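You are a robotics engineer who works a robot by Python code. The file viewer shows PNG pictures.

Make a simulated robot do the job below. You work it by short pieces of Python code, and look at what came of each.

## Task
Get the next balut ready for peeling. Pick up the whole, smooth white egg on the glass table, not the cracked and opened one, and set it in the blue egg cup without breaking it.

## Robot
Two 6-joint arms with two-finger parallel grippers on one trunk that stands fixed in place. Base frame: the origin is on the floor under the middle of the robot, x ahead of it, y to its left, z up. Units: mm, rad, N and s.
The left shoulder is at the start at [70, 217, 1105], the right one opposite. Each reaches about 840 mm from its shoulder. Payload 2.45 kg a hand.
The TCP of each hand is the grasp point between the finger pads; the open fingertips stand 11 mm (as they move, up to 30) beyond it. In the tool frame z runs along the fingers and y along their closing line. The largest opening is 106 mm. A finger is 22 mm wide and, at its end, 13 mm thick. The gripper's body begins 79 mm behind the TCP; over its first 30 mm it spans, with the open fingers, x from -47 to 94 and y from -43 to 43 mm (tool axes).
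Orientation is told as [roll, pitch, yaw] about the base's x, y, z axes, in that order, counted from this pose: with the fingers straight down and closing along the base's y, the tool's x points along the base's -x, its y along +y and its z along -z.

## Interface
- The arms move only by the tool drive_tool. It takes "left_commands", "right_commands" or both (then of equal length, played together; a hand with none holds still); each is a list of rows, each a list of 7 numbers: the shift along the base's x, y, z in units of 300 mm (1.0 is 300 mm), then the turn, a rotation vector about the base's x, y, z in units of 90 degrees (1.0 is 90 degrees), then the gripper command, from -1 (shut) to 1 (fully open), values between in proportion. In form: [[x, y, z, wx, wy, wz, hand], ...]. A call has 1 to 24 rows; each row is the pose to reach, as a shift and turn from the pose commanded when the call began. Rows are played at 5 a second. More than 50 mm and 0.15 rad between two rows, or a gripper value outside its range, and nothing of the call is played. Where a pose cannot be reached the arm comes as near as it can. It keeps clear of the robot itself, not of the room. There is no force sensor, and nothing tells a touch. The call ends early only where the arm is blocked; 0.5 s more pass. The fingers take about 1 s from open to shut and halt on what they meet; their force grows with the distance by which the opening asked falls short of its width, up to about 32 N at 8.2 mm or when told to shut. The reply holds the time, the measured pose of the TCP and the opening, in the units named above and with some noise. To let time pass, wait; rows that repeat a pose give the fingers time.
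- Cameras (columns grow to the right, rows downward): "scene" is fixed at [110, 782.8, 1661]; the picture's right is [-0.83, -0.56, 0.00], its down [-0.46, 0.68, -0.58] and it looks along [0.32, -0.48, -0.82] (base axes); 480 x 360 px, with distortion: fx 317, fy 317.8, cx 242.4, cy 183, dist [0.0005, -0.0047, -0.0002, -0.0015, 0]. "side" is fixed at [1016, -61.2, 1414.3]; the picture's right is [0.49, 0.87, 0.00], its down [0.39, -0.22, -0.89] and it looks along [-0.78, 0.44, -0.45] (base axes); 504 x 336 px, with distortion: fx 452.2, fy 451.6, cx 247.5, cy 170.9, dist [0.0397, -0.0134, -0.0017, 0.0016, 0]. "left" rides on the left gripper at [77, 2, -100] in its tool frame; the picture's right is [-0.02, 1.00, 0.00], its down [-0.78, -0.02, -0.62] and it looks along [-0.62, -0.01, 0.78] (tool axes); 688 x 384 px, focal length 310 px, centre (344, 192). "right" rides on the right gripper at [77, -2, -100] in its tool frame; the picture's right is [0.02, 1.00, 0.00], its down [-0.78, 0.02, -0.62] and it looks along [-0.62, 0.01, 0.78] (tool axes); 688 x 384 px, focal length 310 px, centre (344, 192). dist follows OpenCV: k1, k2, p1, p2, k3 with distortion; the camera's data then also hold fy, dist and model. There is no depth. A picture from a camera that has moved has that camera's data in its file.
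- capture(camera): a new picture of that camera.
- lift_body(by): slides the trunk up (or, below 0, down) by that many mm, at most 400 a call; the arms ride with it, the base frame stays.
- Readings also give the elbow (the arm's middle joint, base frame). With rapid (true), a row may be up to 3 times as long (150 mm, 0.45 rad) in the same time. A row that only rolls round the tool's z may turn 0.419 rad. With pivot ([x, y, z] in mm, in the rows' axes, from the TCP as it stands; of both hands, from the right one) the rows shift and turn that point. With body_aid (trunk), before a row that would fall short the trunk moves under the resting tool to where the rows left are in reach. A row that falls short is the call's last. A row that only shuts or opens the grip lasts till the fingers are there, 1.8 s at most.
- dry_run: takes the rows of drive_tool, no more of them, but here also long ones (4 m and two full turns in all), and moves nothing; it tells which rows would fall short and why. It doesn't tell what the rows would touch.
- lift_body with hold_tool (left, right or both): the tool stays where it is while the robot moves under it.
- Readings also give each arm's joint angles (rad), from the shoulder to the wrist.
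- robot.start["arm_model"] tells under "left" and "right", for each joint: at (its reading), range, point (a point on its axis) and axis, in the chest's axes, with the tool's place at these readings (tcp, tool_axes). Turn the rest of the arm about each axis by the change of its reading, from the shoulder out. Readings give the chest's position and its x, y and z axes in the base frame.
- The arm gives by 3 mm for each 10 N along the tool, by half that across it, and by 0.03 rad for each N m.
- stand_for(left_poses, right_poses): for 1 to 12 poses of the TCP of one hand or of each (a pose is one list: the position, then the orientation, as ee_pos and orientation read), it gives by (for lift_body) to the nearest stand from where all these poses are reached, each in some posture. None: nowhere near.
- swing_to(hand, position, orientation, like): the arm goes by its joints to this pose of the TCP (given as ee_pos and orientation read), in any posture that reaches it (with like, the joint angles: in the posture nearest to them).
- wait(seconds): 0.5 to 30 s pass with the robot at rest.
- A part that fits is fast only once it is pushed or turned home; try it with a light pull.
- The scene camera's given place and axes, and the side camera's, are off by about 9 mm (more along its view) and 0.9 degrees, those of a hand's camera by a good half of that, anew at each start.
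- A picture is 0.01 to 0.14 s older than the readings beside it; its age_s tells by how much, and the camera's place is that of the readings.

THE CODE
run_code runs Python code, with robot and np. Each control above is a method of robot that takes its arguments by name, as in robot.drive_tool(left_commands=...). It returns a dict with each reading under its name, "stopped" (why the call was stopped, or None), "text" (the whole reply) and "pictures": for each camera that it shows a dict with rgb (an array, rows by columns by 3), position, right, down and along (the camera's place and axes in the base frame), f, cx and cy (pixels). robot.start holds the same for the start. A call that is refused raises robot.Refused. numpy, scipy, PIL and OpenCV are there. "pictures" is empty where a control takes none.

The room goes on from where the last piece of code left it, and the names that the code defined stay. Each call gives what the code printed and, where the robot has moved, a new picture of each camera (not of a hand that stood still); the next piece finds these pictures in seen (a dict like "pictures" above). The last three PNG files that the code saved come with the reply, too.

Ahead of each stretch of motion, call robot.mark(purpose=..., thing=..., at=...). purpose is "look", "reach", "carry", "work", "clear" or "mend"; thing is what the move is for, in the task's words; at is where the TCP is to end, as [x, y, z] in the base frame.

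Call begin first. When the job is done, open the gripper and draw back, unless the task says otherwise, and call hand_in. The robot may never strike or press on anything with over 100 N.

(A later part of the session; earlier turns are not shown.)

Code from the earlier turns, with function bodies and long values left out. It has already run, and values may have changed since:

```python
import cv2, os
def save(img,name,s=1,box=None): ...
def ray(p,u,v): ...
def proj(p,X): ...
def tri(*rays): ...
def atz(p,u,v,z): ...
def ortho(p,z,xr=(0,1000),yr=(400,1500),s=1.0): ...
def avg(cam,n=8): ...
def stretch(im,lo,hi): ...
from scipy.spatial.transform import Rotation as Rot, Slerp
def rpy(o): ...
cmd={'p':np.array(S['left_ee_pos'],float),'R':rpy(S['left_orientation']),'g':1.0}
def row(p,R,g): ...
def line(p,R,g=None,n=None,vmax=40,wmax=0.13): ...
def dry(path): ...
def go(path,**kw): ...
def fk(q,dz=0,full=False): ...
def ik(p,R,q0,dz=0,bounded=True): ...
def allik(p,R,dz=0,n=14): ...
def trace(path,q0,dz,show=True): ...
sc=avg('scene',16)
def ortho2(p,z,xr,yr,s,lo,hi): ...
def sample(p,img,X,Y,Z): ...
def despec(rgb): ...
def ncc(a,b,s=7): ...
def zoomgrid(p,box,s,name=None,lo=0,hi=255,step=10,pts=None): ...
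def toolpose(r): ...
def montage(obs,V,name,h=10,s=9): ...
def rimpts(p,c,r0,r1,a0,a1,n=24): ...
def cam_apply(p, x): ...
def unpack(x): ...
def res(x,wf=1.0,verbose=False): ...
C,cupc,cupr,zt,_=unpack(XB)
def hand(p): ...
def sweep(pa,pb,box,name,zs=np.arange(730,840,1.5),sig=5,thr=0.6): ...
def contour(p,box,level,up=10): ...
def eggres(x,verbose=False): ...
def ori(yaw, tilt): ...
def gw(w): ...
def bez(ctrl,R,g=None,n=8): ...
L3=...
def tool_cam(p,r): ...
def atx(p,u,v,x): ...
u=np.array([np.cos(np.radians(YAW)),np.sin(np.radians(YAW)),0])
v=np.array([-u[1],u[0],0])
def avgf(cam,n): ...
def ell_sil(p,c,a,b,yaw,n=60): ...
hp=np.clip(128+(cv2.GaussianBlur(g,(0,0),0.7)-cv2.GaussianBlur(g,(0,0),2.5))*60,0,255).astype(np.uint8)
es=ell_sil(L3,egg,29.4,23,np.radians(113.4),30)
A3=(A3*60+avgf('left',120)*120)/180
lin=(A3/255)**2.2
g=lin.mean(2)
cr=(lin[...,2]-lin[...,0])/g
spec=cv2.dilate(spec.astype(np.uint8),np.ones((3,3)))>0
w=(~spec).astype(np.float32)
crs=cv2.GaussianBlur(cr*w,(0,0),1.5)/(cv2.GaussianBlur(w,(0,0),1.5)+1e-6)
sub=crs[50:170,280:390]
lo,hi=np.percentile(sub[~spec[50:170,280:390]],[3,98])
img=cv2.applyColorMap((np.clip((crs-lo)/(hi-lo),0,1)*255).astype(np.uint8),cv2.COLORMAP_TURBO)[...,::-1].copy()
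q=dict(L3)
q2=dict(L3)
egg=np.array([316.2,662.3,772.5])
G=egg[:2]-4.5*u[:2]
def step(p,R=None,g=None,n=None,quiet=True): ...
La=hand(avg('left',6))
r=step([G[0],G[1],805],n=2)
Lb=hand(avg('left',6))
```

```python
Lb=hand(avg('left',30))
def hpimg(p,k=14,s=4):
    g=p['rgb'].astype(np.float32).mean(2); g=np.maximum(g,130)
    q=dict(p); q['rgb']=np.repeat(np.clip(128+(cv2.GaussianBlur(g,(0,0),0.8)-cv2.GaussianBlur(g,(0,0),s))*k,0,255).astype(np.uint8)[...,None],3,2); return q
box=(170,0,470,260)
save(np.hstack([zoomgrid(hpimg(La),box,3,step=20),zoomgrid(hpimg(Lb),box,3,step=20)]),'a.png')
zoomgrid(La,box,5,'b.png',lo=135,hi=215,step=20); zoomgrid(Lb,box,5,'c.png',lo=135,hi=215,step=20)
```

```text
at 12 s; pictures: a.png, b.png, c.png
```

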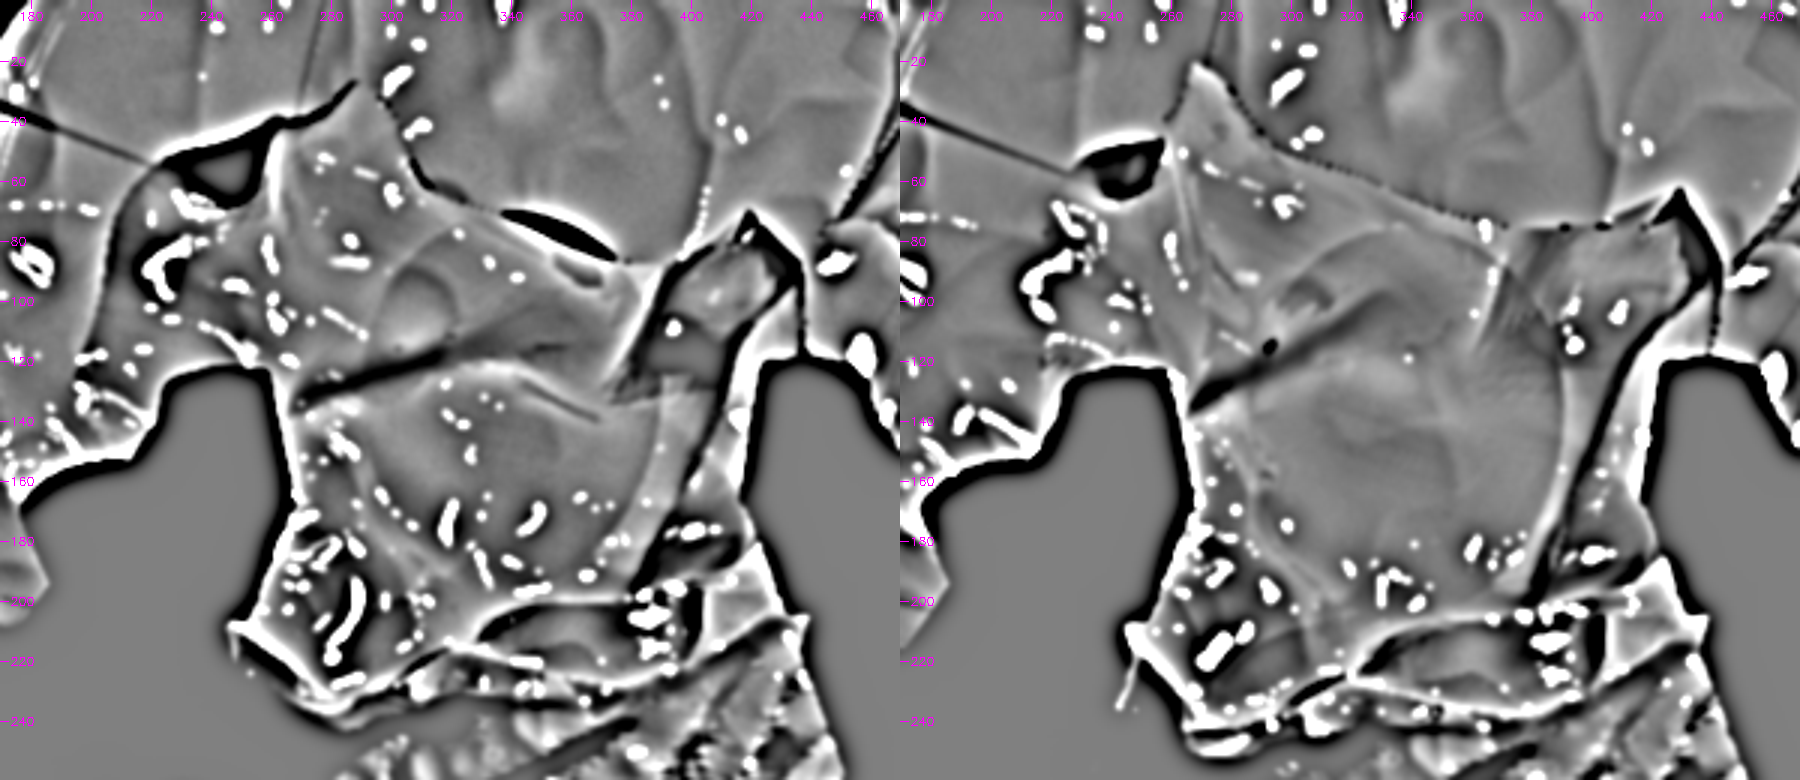

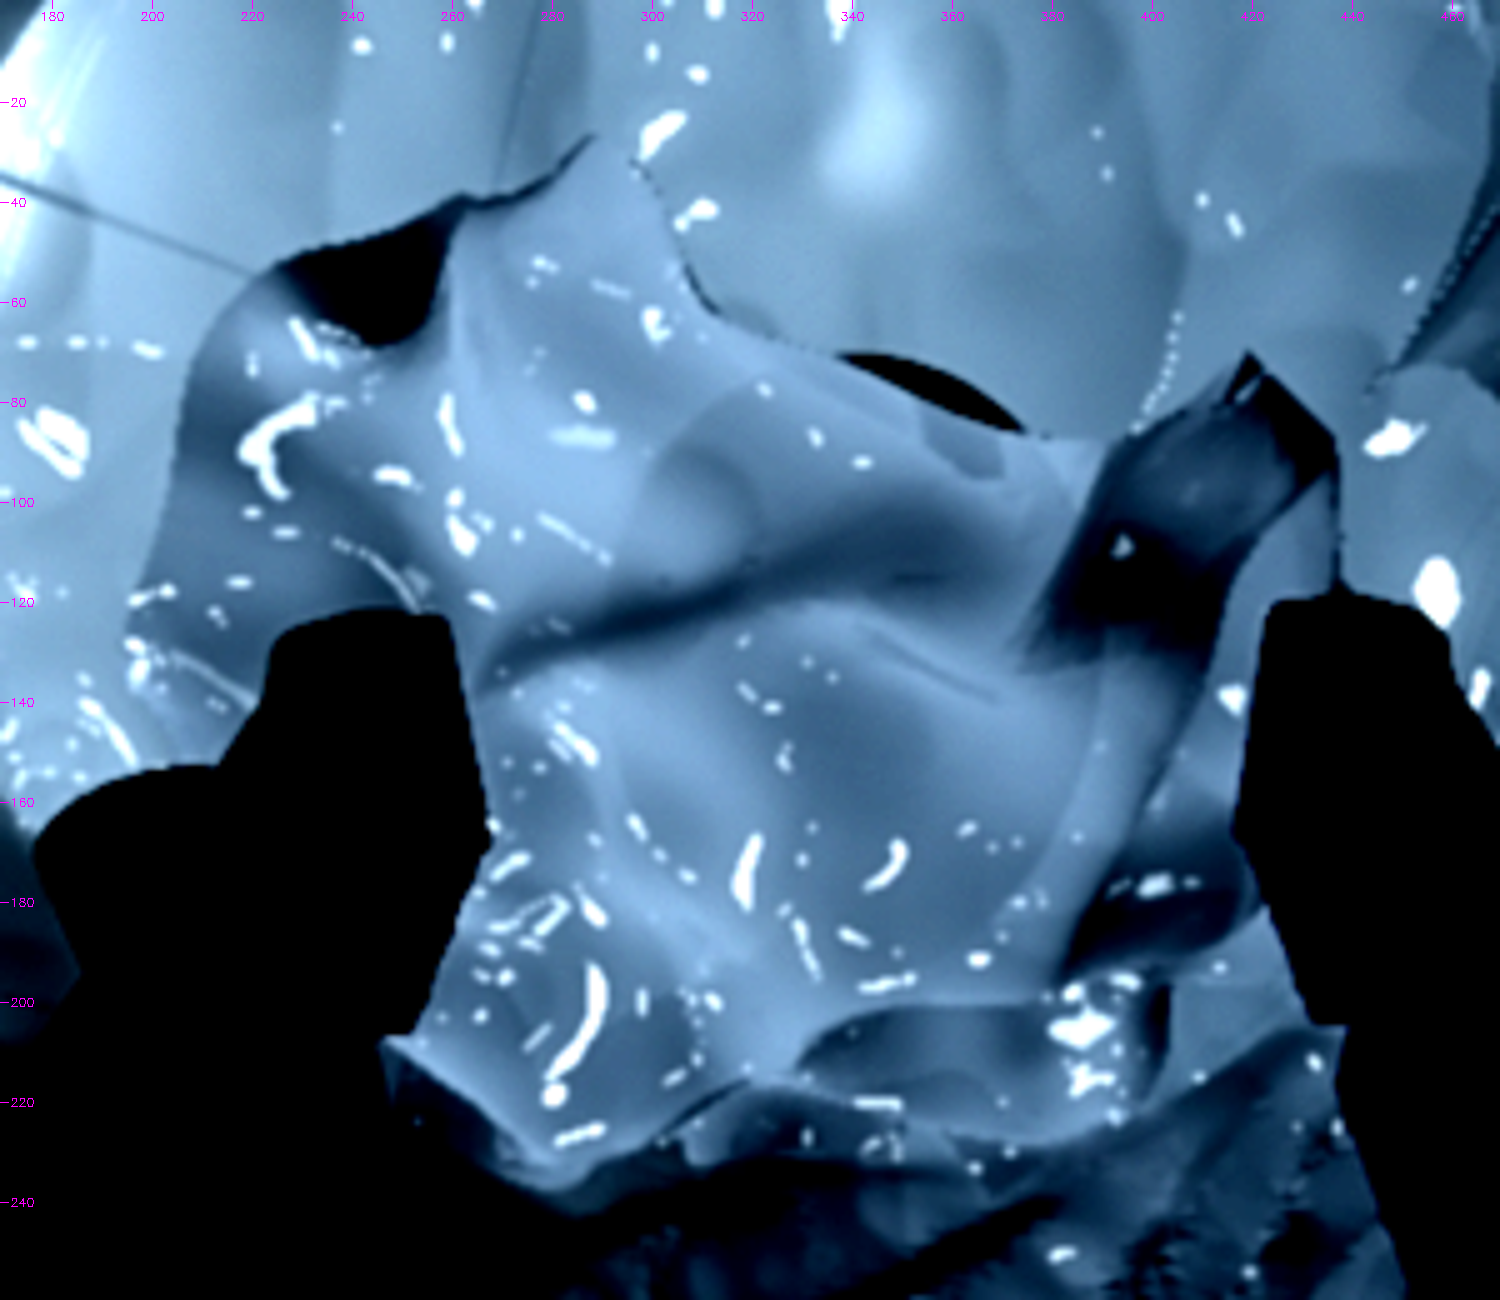

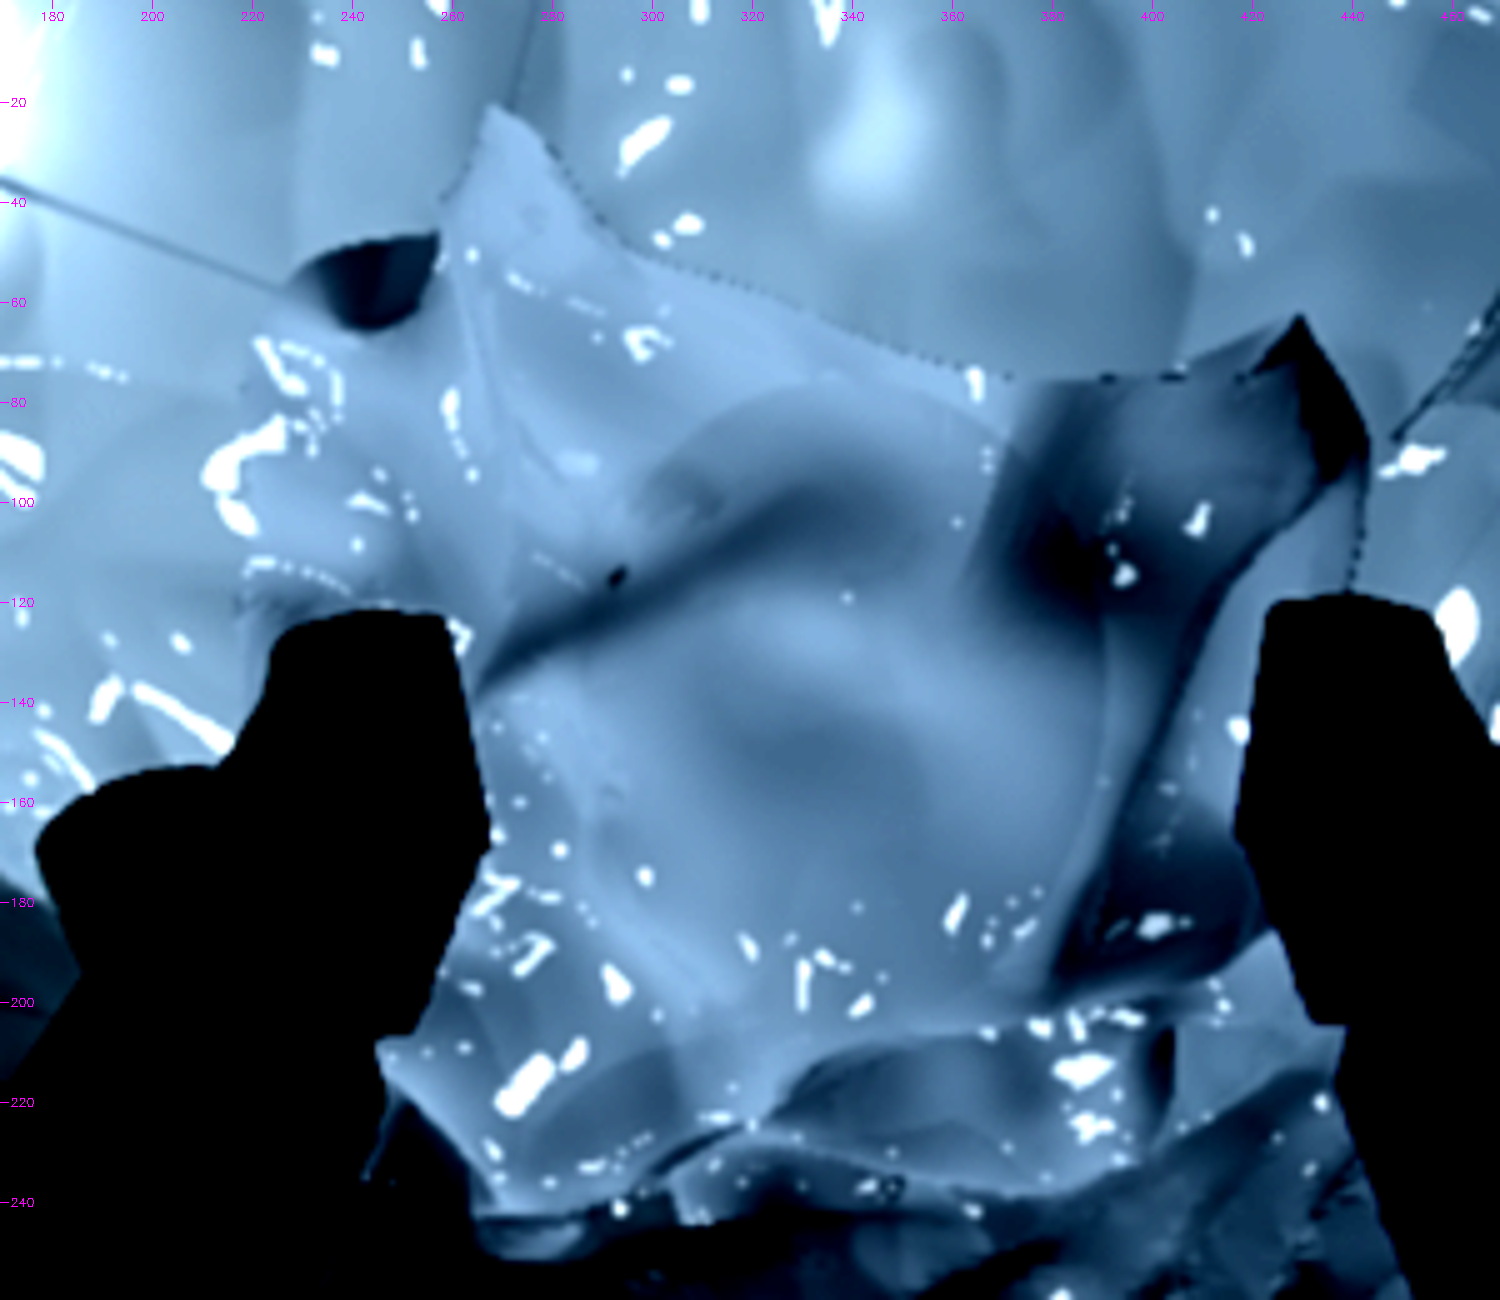

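```python
def uvz(X): d=np.array(X)-np.r_[egg[:2],0]; return np.array([d@u,d@v,X[2]]).round(0)
def up2raw(x,y): return (475-x/6,315-y/6)
print('wall top (u,v,z)')
for (x,y),z in zip([(90,545),(290,600),(350,720),(355,820),(420,900),(470,1010),(590,1125),(640,1115),(750,1260),(855,1420),(1050,1150),(1200,960),(1350,700),(1440,450),(1450,340),(1150,235),(900,160),(640,55),(500,90)],[820,821,815,833,830,826,822,815,800,787,793,803,810,817,821,795,796,797,803]):
    print(uvz(atz(C['L2'],*up2raw(x,y),z)))
print('floor edge from L3')
for p_ in [(185,5),(171,50),(174,100),(190,135),(212,146),(425,35),(440,45),(460,100),(465,125),(420,172),(380,195),(330,200),(280,200)]: print(p_,uvz(atz(L3,*p_,752)))
print('film edge La (z guess)')
for p_,z in [((289,26),768),((262,39),770),((225,53),774),((208,72),776),((196,125),779),((312,62),785),((340,71),797),((375,86),800),((395,86),790),((419,70),766),((437,88),767),((438,115),775),((420,182),770),((380,199),788),((330,210),790),((280,235),786),((247,208),783)]: print(p_,uvz(atz(La,*p_,z)))
# top-down composite
def ortho_uv(p,z,s=5,h=110):
    a=np.arange(h,-h,-1/s); Vv,Uu=np.meshgrid(a,a)
    X=egg[0]+Uu*u[0]+Vv*v[0]; Y=egg[1]+Uu*u[1]+Vv*v[1]
    im=np.ascontiguousarray(sample(p,stretch(p['rgb'],90,220),X,Y,np.full(X.shape,float(z))))
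    for k in range(-100,101,20):
        t=int((h-k)*s); cv2.line(im,(t,0),(t,10),(255,0,255),1); cv2.line(im,(0,t),(10,t),(255,0,255),1); cv2.putText(im,'v%d'%k,(t-10,22),0,0.4,(255,0,255),1); cv2.putText(im,'u%d'%k,(12,t+4),0,0.4,(255,0,255),1)
    cv2.ellipse(im,(h*s,h*s),(23*s,29*s),0,0,360,(255,0,0),1)
    return im
save(np.hstack([ortho_uv(L3,775,4),ortho_uv(Lb,768,4)]),'a.png')
save(np.hstack([ortho_uv(C['L2'],822,4),ortho_uv(La,822,4)]),'b.png')
```

```text
wall top (u,v,z)
[-25.  71. 820.]
[-35.  46. 821.]
[-47.  39. 815.]
[-74.  31. 833.]
[-81.  24. 830.]
[-90.  19. 826.]
[-99.   8. 822.]
[-94.   4. 815.]
[-102.   -6.  800.]
[-113.  -16.  787.]
[-87. -37. 793.]
[-70. -53. 803.]
[-39. -73. 810.]
[ -5. -89. 817.]
[ 11. -93. 821.]
[ 69. -65. 795.]
[ 87. -27. 796.]
[117.  17. 797.]
[ 96.  39. 803.]
floor edge from L3
(185, 5) [-45. -78. 752.]
(171, 50) [-24. -94. 752.]
(174, 100) [   5. -103.  752.]
(190, 135) [  30. -101.  752.]
(212, 146) [ 39. -89. 752.]
(425, 35) [-28.  49. 752.]
(440, 45) [-23.  58. 752.]
(460, 100) [ 10.  76. 752.]
(465, 125) [ 27.  83. 752.]
(420, 172) [ 64.  58. 752.]
(380, 195) [ 86.  30. 752.]
(330, 200) [ 90.  -9. 752.]
(280, 200) [ 89. -49. 752.]
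film edge La (z guess)
(289, 26) [-47. -18. 768.]
(262, 39) [-43. -29. 770.]
(225, 53) [-39. -43. 774.]
(208, 72) [-33. -51. 776.]
(196, 125) [-11. -62. 779.]
(312, 62) [-38.  -8. 785.]
(340, 71) [-39.   2. 797.]
(375, 86) [-34.  14. 800.]
(395, 86) [-30.  22. 790.]
(419, 70) [-28.  36. 766.]
(437, 88) [-21.  44. 767.]
(438, 115) [-12.  44. 775.]
(420, 182) [ 29.  43. 770.]
(380, 199) [ 25.  19. 788.]
(330, 210) [ 30.  -5. 790.]
(280, 235) [ 51. -33. 786.]
(247, 208) [ 34. -48. 783.]
at 12 s; pictures: a.png, b.png
```

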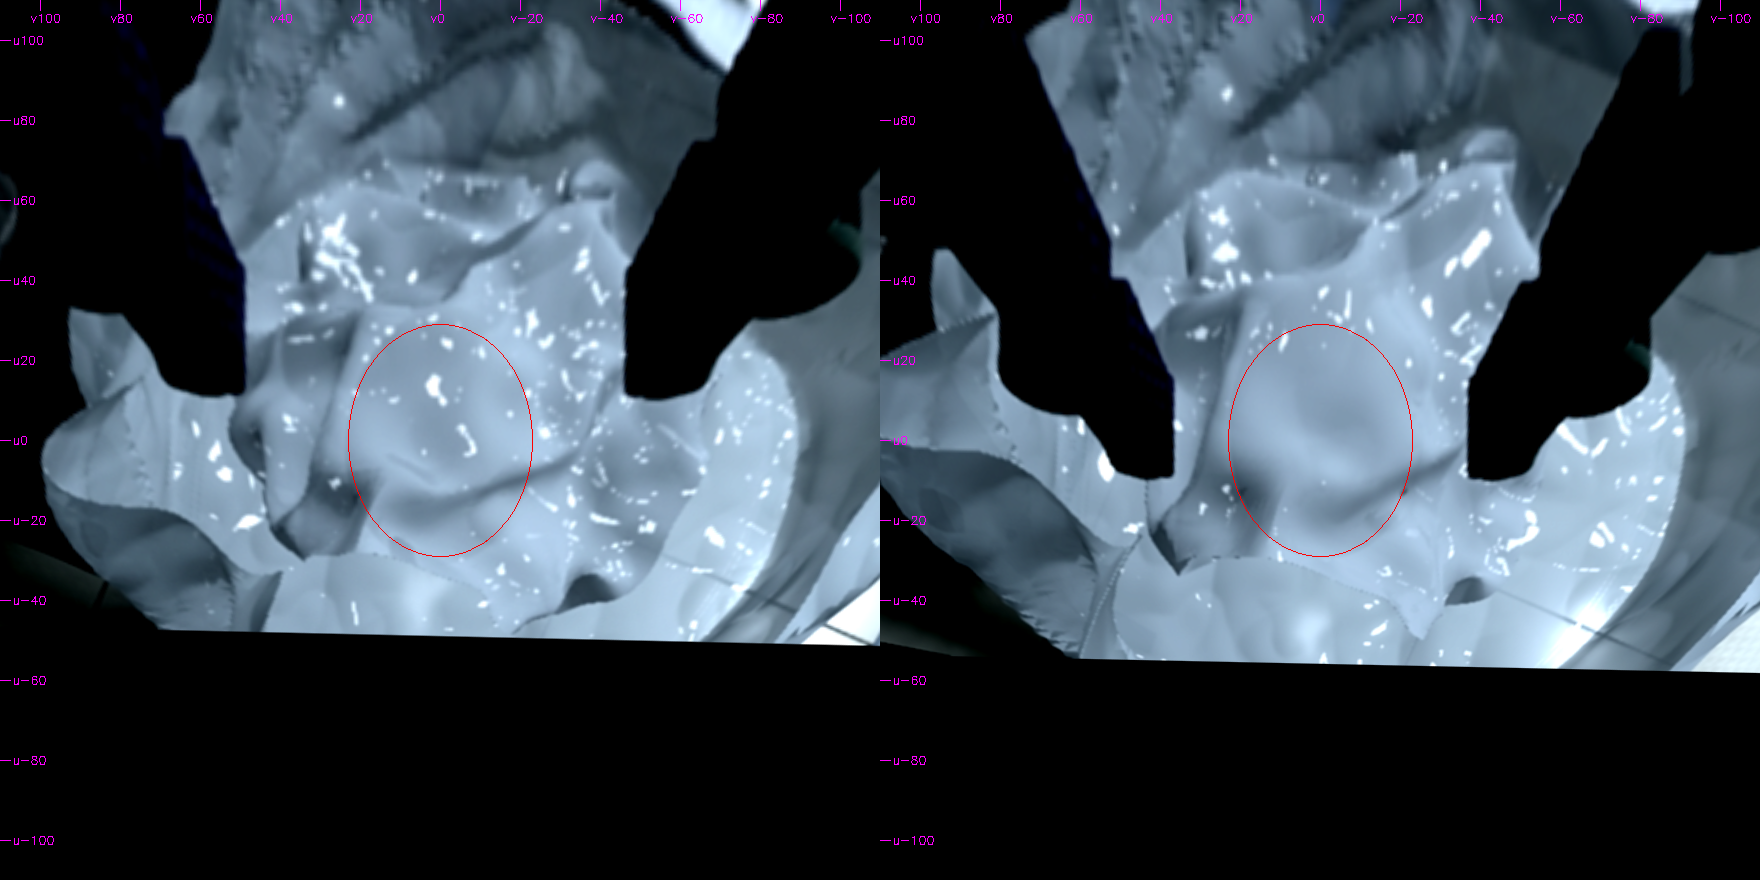

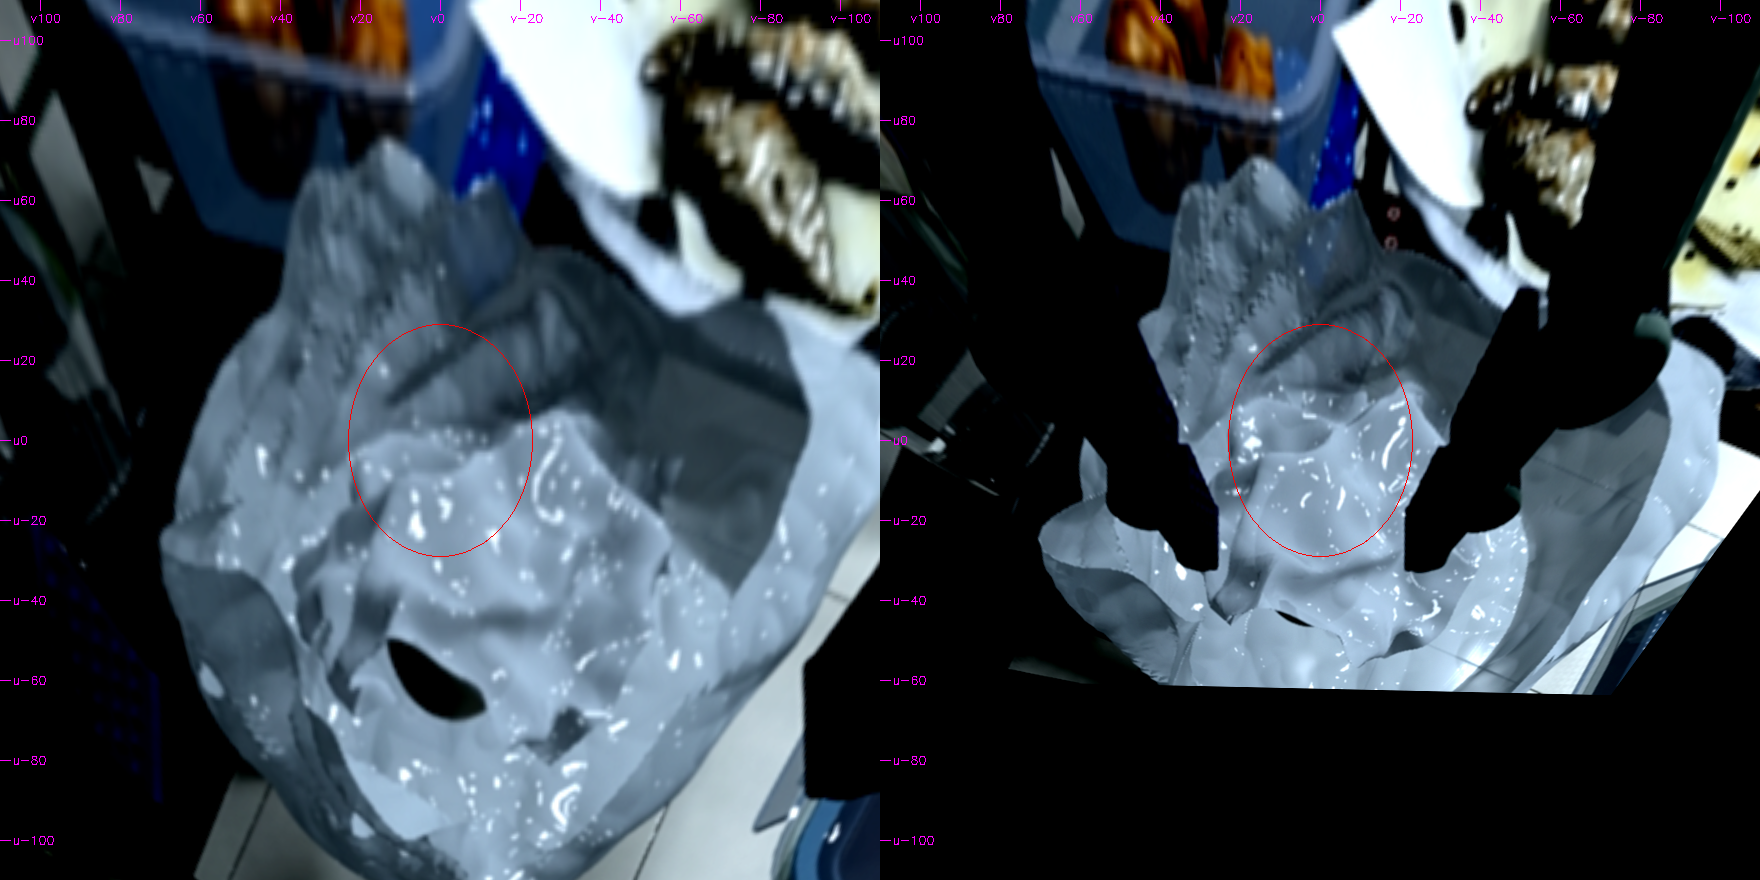

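```python
def W(a,b,z): return np.r_[egg[:2]+a*u[:2]+b*v[:2],z]
cmd['p']=np.array([317.3,657.9,806.3])
tgt=W(-44,-20,830)
path=bez([W(-6,0,838),tgt],cmd['R'],gw(50),n=5)
for p,R,g in path: print(uvz(p),(g+1)*53)
d=dry(path)
if 'every row' in d['text']:
    robot.mark(purpose="reach",thing="plastic film lying over the egg",at=[float(x) for x in W(-44,-20,785)])
    r=go(path)
    Lc=hand(avg('left',20))
    zoomgrid(Lc,(200,30,520,290),5,'b.png',lo=125,hi=215,step=20)
    sweep(Lc,Lb,(230,60,500,270),'c.png',sig=6,thr=0.5)
```

```text
[ -6.   0. 815.] 63.55246117974981
[-11.  -3. 825.] 59.9924611797498
[-21.  -8. 830.] 56.00753882025018
[-33. -14. 832.] 52.44753882025019
[-44. -20. 830.] 50.0
every row is in reach
clock: 14.1
left_ee_pos: [351.3, 629.3, 830.3]
left_orientation: [-0.002, -0.006, 1.968]
left_grip_width: 49.6
left_joint angles: [-0.124, 1.079, 0.0, 1.122, 1.166, -1.246, 1.557]
left_elbow: [83.9, 476.5, 1162.2]
right_ee_pos: [606.9, 4.9, 1320.1]
right_orientation: [-0.002, 0.003, -0.001]
right_grip_width: 105.9
right_joint angles: [1.936, -0.361, 0.0, 0.089, 0.138, -2.0, 0.396]
right_elbow: [317.0, -111.6, 1434.2]
left joints allow a turn about the tool's z of: [4.538, -1.396]
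trunk travel left (down, up): [-777.0, 163.0]
chest position: [3.7, 2.5, 1304.7]
chest axes: [[1.0, 0.0, -0.0029], [0.0, 1.0, -0.0022], [0.0029, 0.0022, 1.0]]
at 15 s; pictures: scene, left, side, b.png, c.png
```

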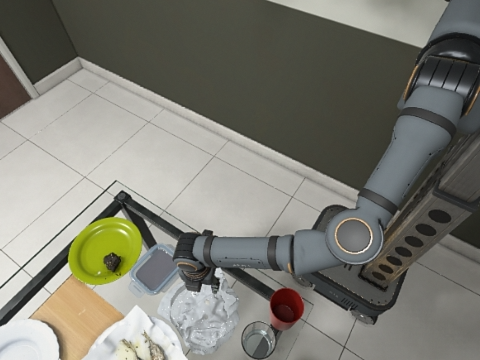

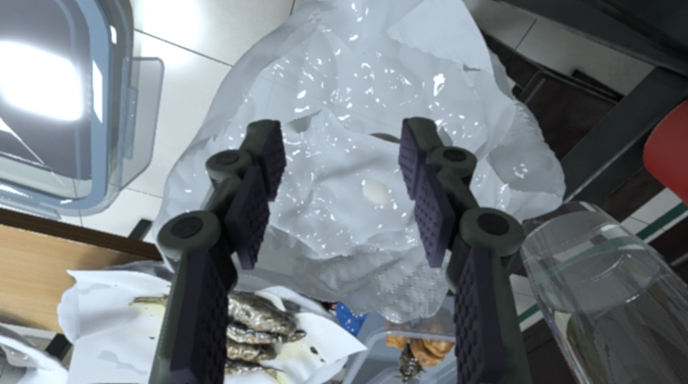

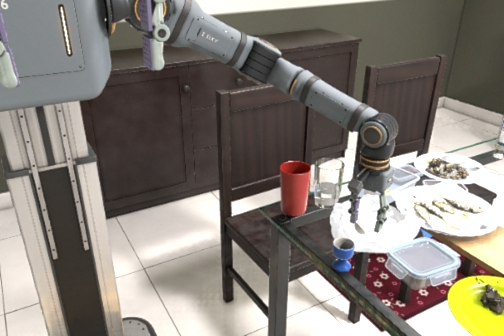

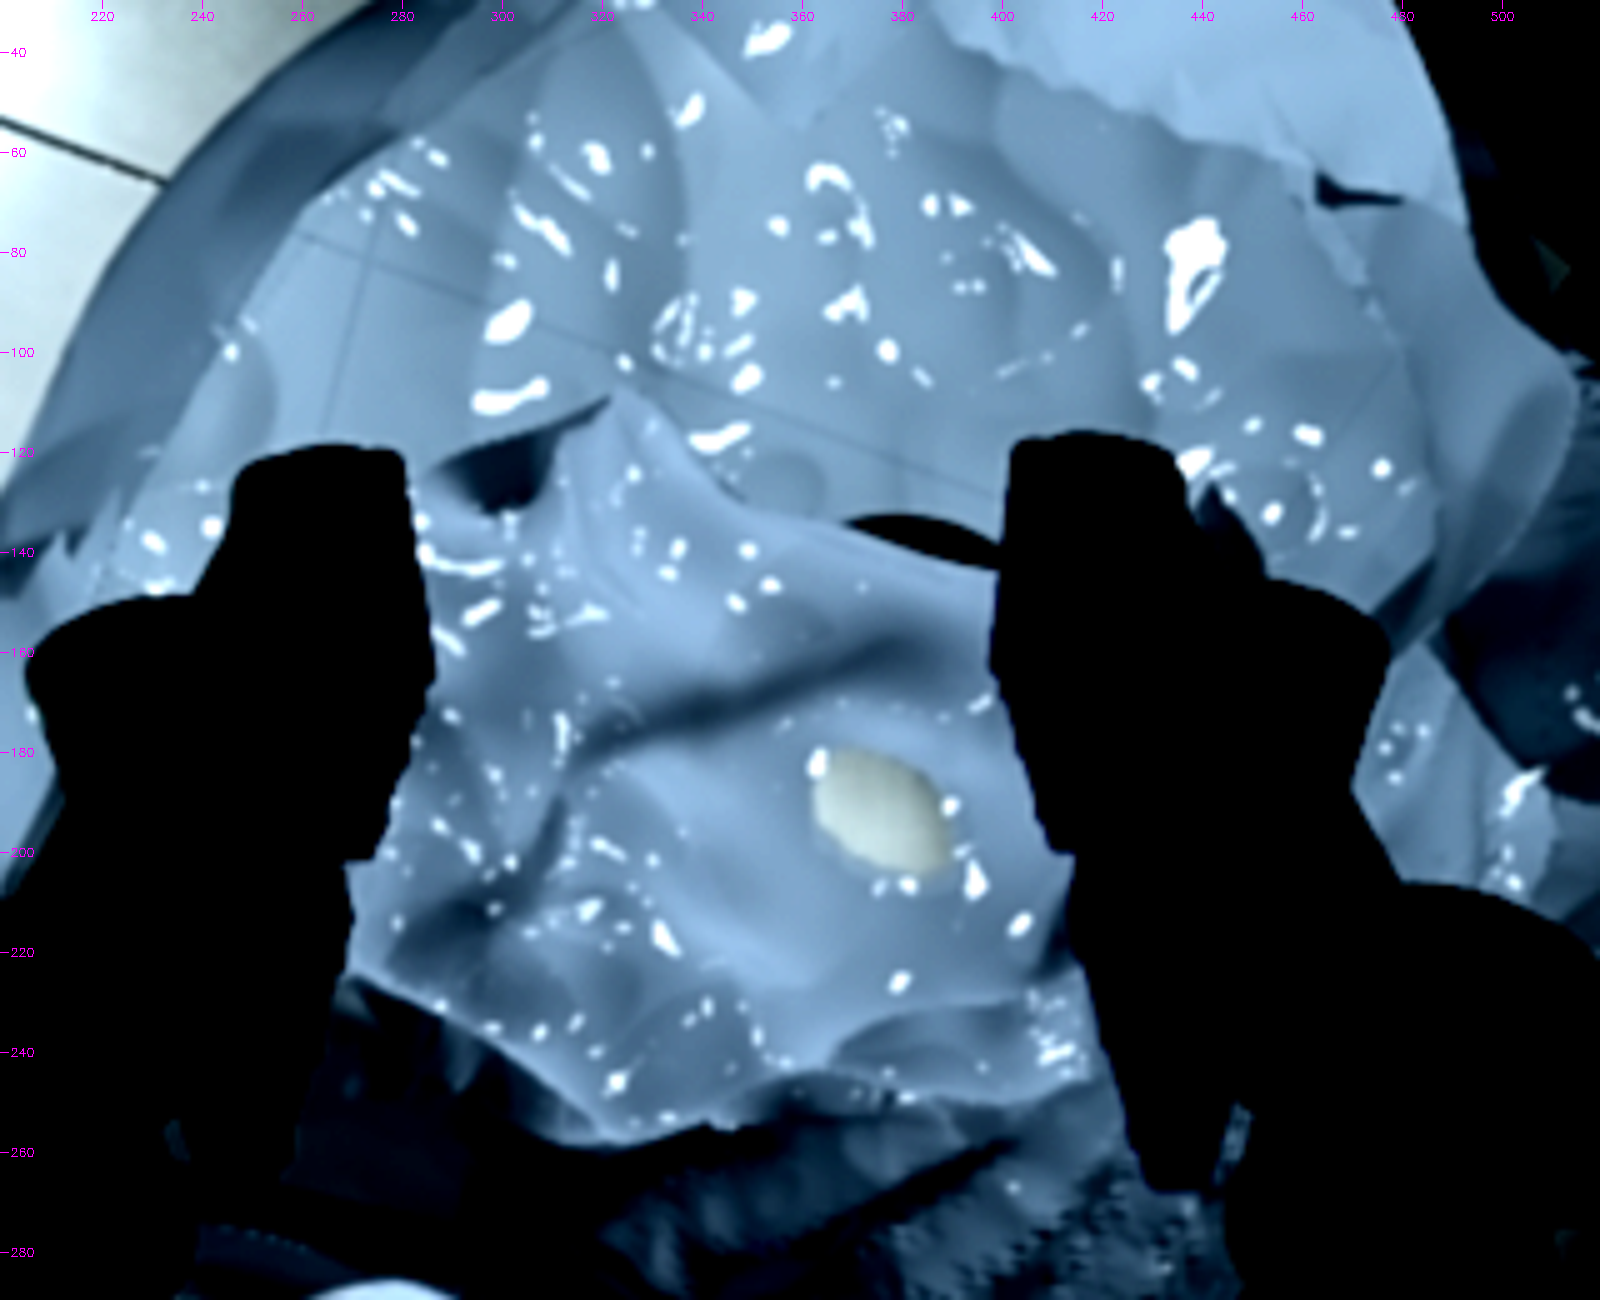

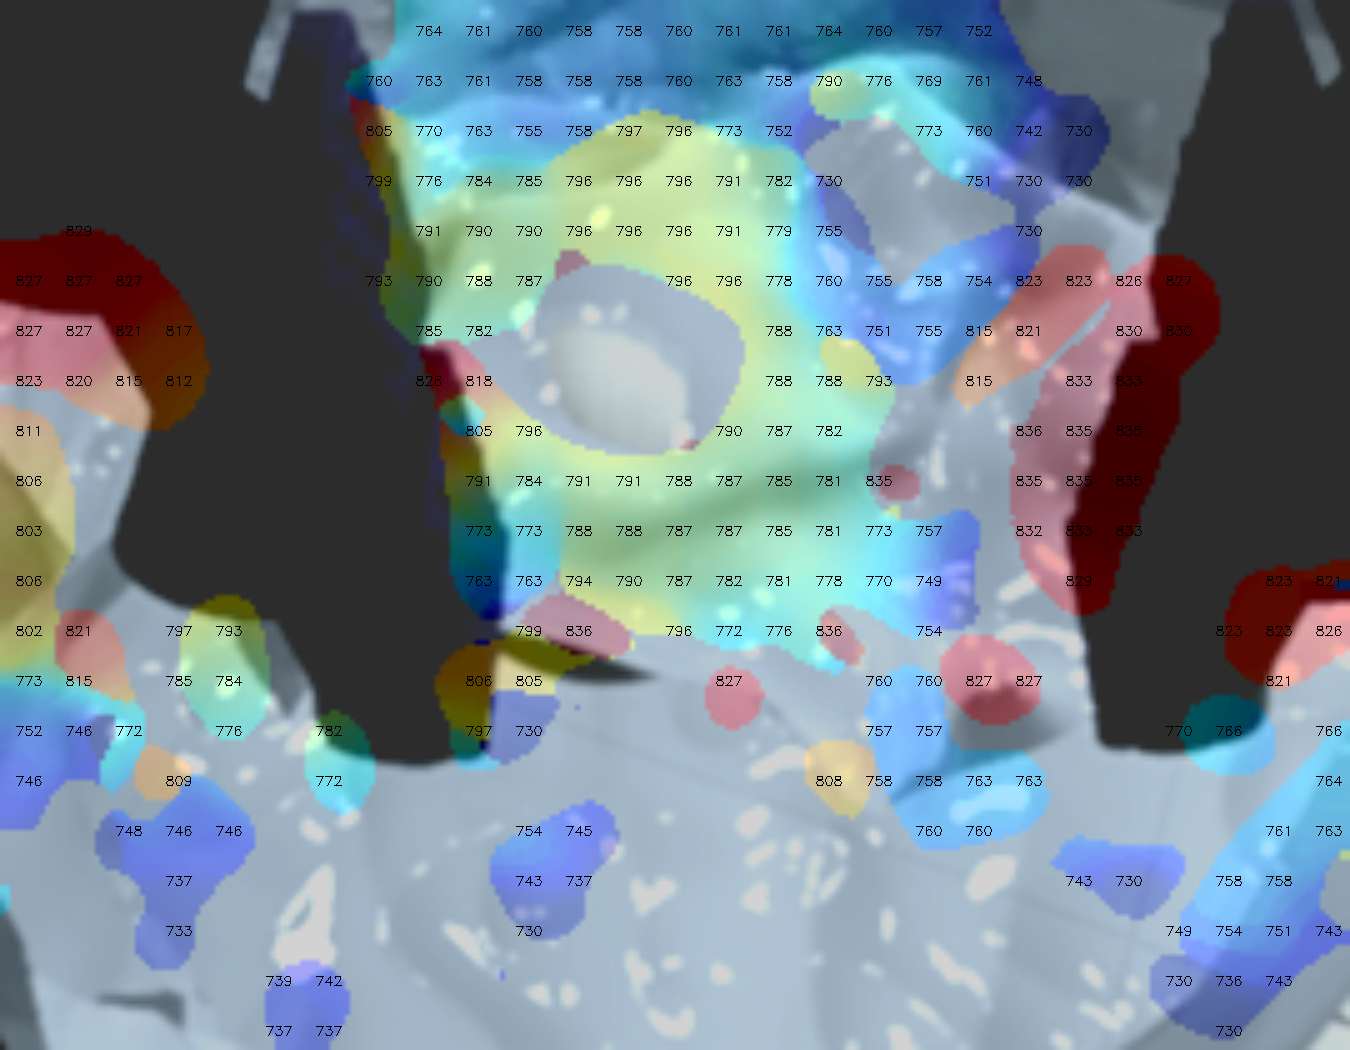

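```python
feat={'C1':{'L3':(294.5,2),'La':(289,27),'Lb':(268.5,20.5),'Lc':(322.5,109.5)},
'C2':{'L3':(405.5,42.5),'La':(420,70.5),'Lb':(430,63),'Lc':(443,125)},
'notchR':{'L3':(273,15),'La':(262,39),'Lb':(257.5,46.5),'Lc':(311.5,115.5)},
'notchL':{'L3':(241,25),'La':(225,53.5),'Lb':(226,58),'Lc':(284,124)},
'kink':{'L3':(312,27),'La':(312,62),'Lb':(295,48),'Lc':(349,130)},
'far':{'L3':(286,193),'La':(280,237),'Lb':(268,243),'Lc':(323,258)},
'fork':{'L3':(326,173),'La':(328,214),'Lb':(320,225),'Lc':(363,244)},
}
VV={'L3':L3,'La':La,'Lb':Lb,'Lc':Lc}
for k,d in feat.items():
    X,e=tri(ray(L3,*d['L3']),ray(La,*d['La']))
    X2,e2=tri(*[ray(VV[c],*d[c]) for c in ('L3','La','Lc')])
    X3,e3=tri(*[ray(VV[c],*d[c]) for c in ('Lb','Lc')])
    print(k,'before',uvz(X),e,'| with Lc',uvz(X2),e2,'| Lb-Lc',uvz(X3),e3,'pred Lc',proj(Lc,X)[0],d['Lc'])
es=ell_sil(Lc,egg,29.4,22.7,np.radians(113.4),40)
zoomgrid(hpimg(Lc),(200,30,520,290),5,'a.png',step=20,pts=es-0.5)
sweep(Lc,L3,(180,0,570,330),'b.png',sig=6,thr=0.6)
sd3=avg('side',6); sc3=avg('scene',8)
save(np.hstack([zoomgrid(sc,(150,255,250,360),7,lo=100,hi=225),zoomgrid(sc3,(150,255,250,360),7,lo=100,hi=225)]),'c.png')
```

```text
C1 before [-48. -17. 775.] [0.7, 0.7] | with Lc [-46. -22. 766.] [3.4, 4.2, 7.4] | Lb-Lc [-50. -26. 776.] [2.9, 2.9] pred Lc [346.08 108.53] (322.5, 109.5)
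C2 before [-28.  36. 765.] [0.0, 0.0] | with Lc [-23.  40. 747.] [0.8, 1.0, 0.7] | Lb-Lc [-32.  36. 763.] [0.9, 0.9] pred Lc [444.24 133.07] (443, 125)
notchR before [-41. -32. 759.] [0.3, 0.3] | with Lc [-41. -33. 762.] [1.6, 2.1, 3.7] | Lb-Lc [-37. -35. 757.] [1.7, 1.7] pred Lc [320.15 109.7 ] (311.5, 115.5)
notchL before [-38. -46. 767.] [0.8, 0.8] | with Lc [-36. -49. 763.] [1.4, 1.8, 2.8] | Lb-Lc [-32. -52. 754.] [2.5, 2.5] pred Lc [292.07 122.3 ] (284, 124)
kink before [-43.  -8. 801.] [1.0, 1.0] | with Lc [-35. -12. 771.] [2.2, 2.9, 3.8] | Lb-Lc [-45. -15. 789.] [1.5, 1.5] pred Lc [369.13 144.86] (349, 130)
far before [ 60. -36. 780.] [0.4, 0.4] | with Lc [ 61. -36. 778.] [0.3, 0.4, 0.1] | Lb-Lc [ 30. -33. 803.] [0.2, 0.2] pred Lc [323.38 258.54] (323, 258)
fork before [ 49.  -9. 772.] [0.9, 0.9] | with Lc [ 43.  -8. 781.] [0.7, 1.6, 1.0] | Lb-Lc [ 24. -10. 799.] [0.3, 0.3] pred Lc [362.5  239.75] (363, 244)
at 15 s; pictures: a.png, b.png, c.png
```

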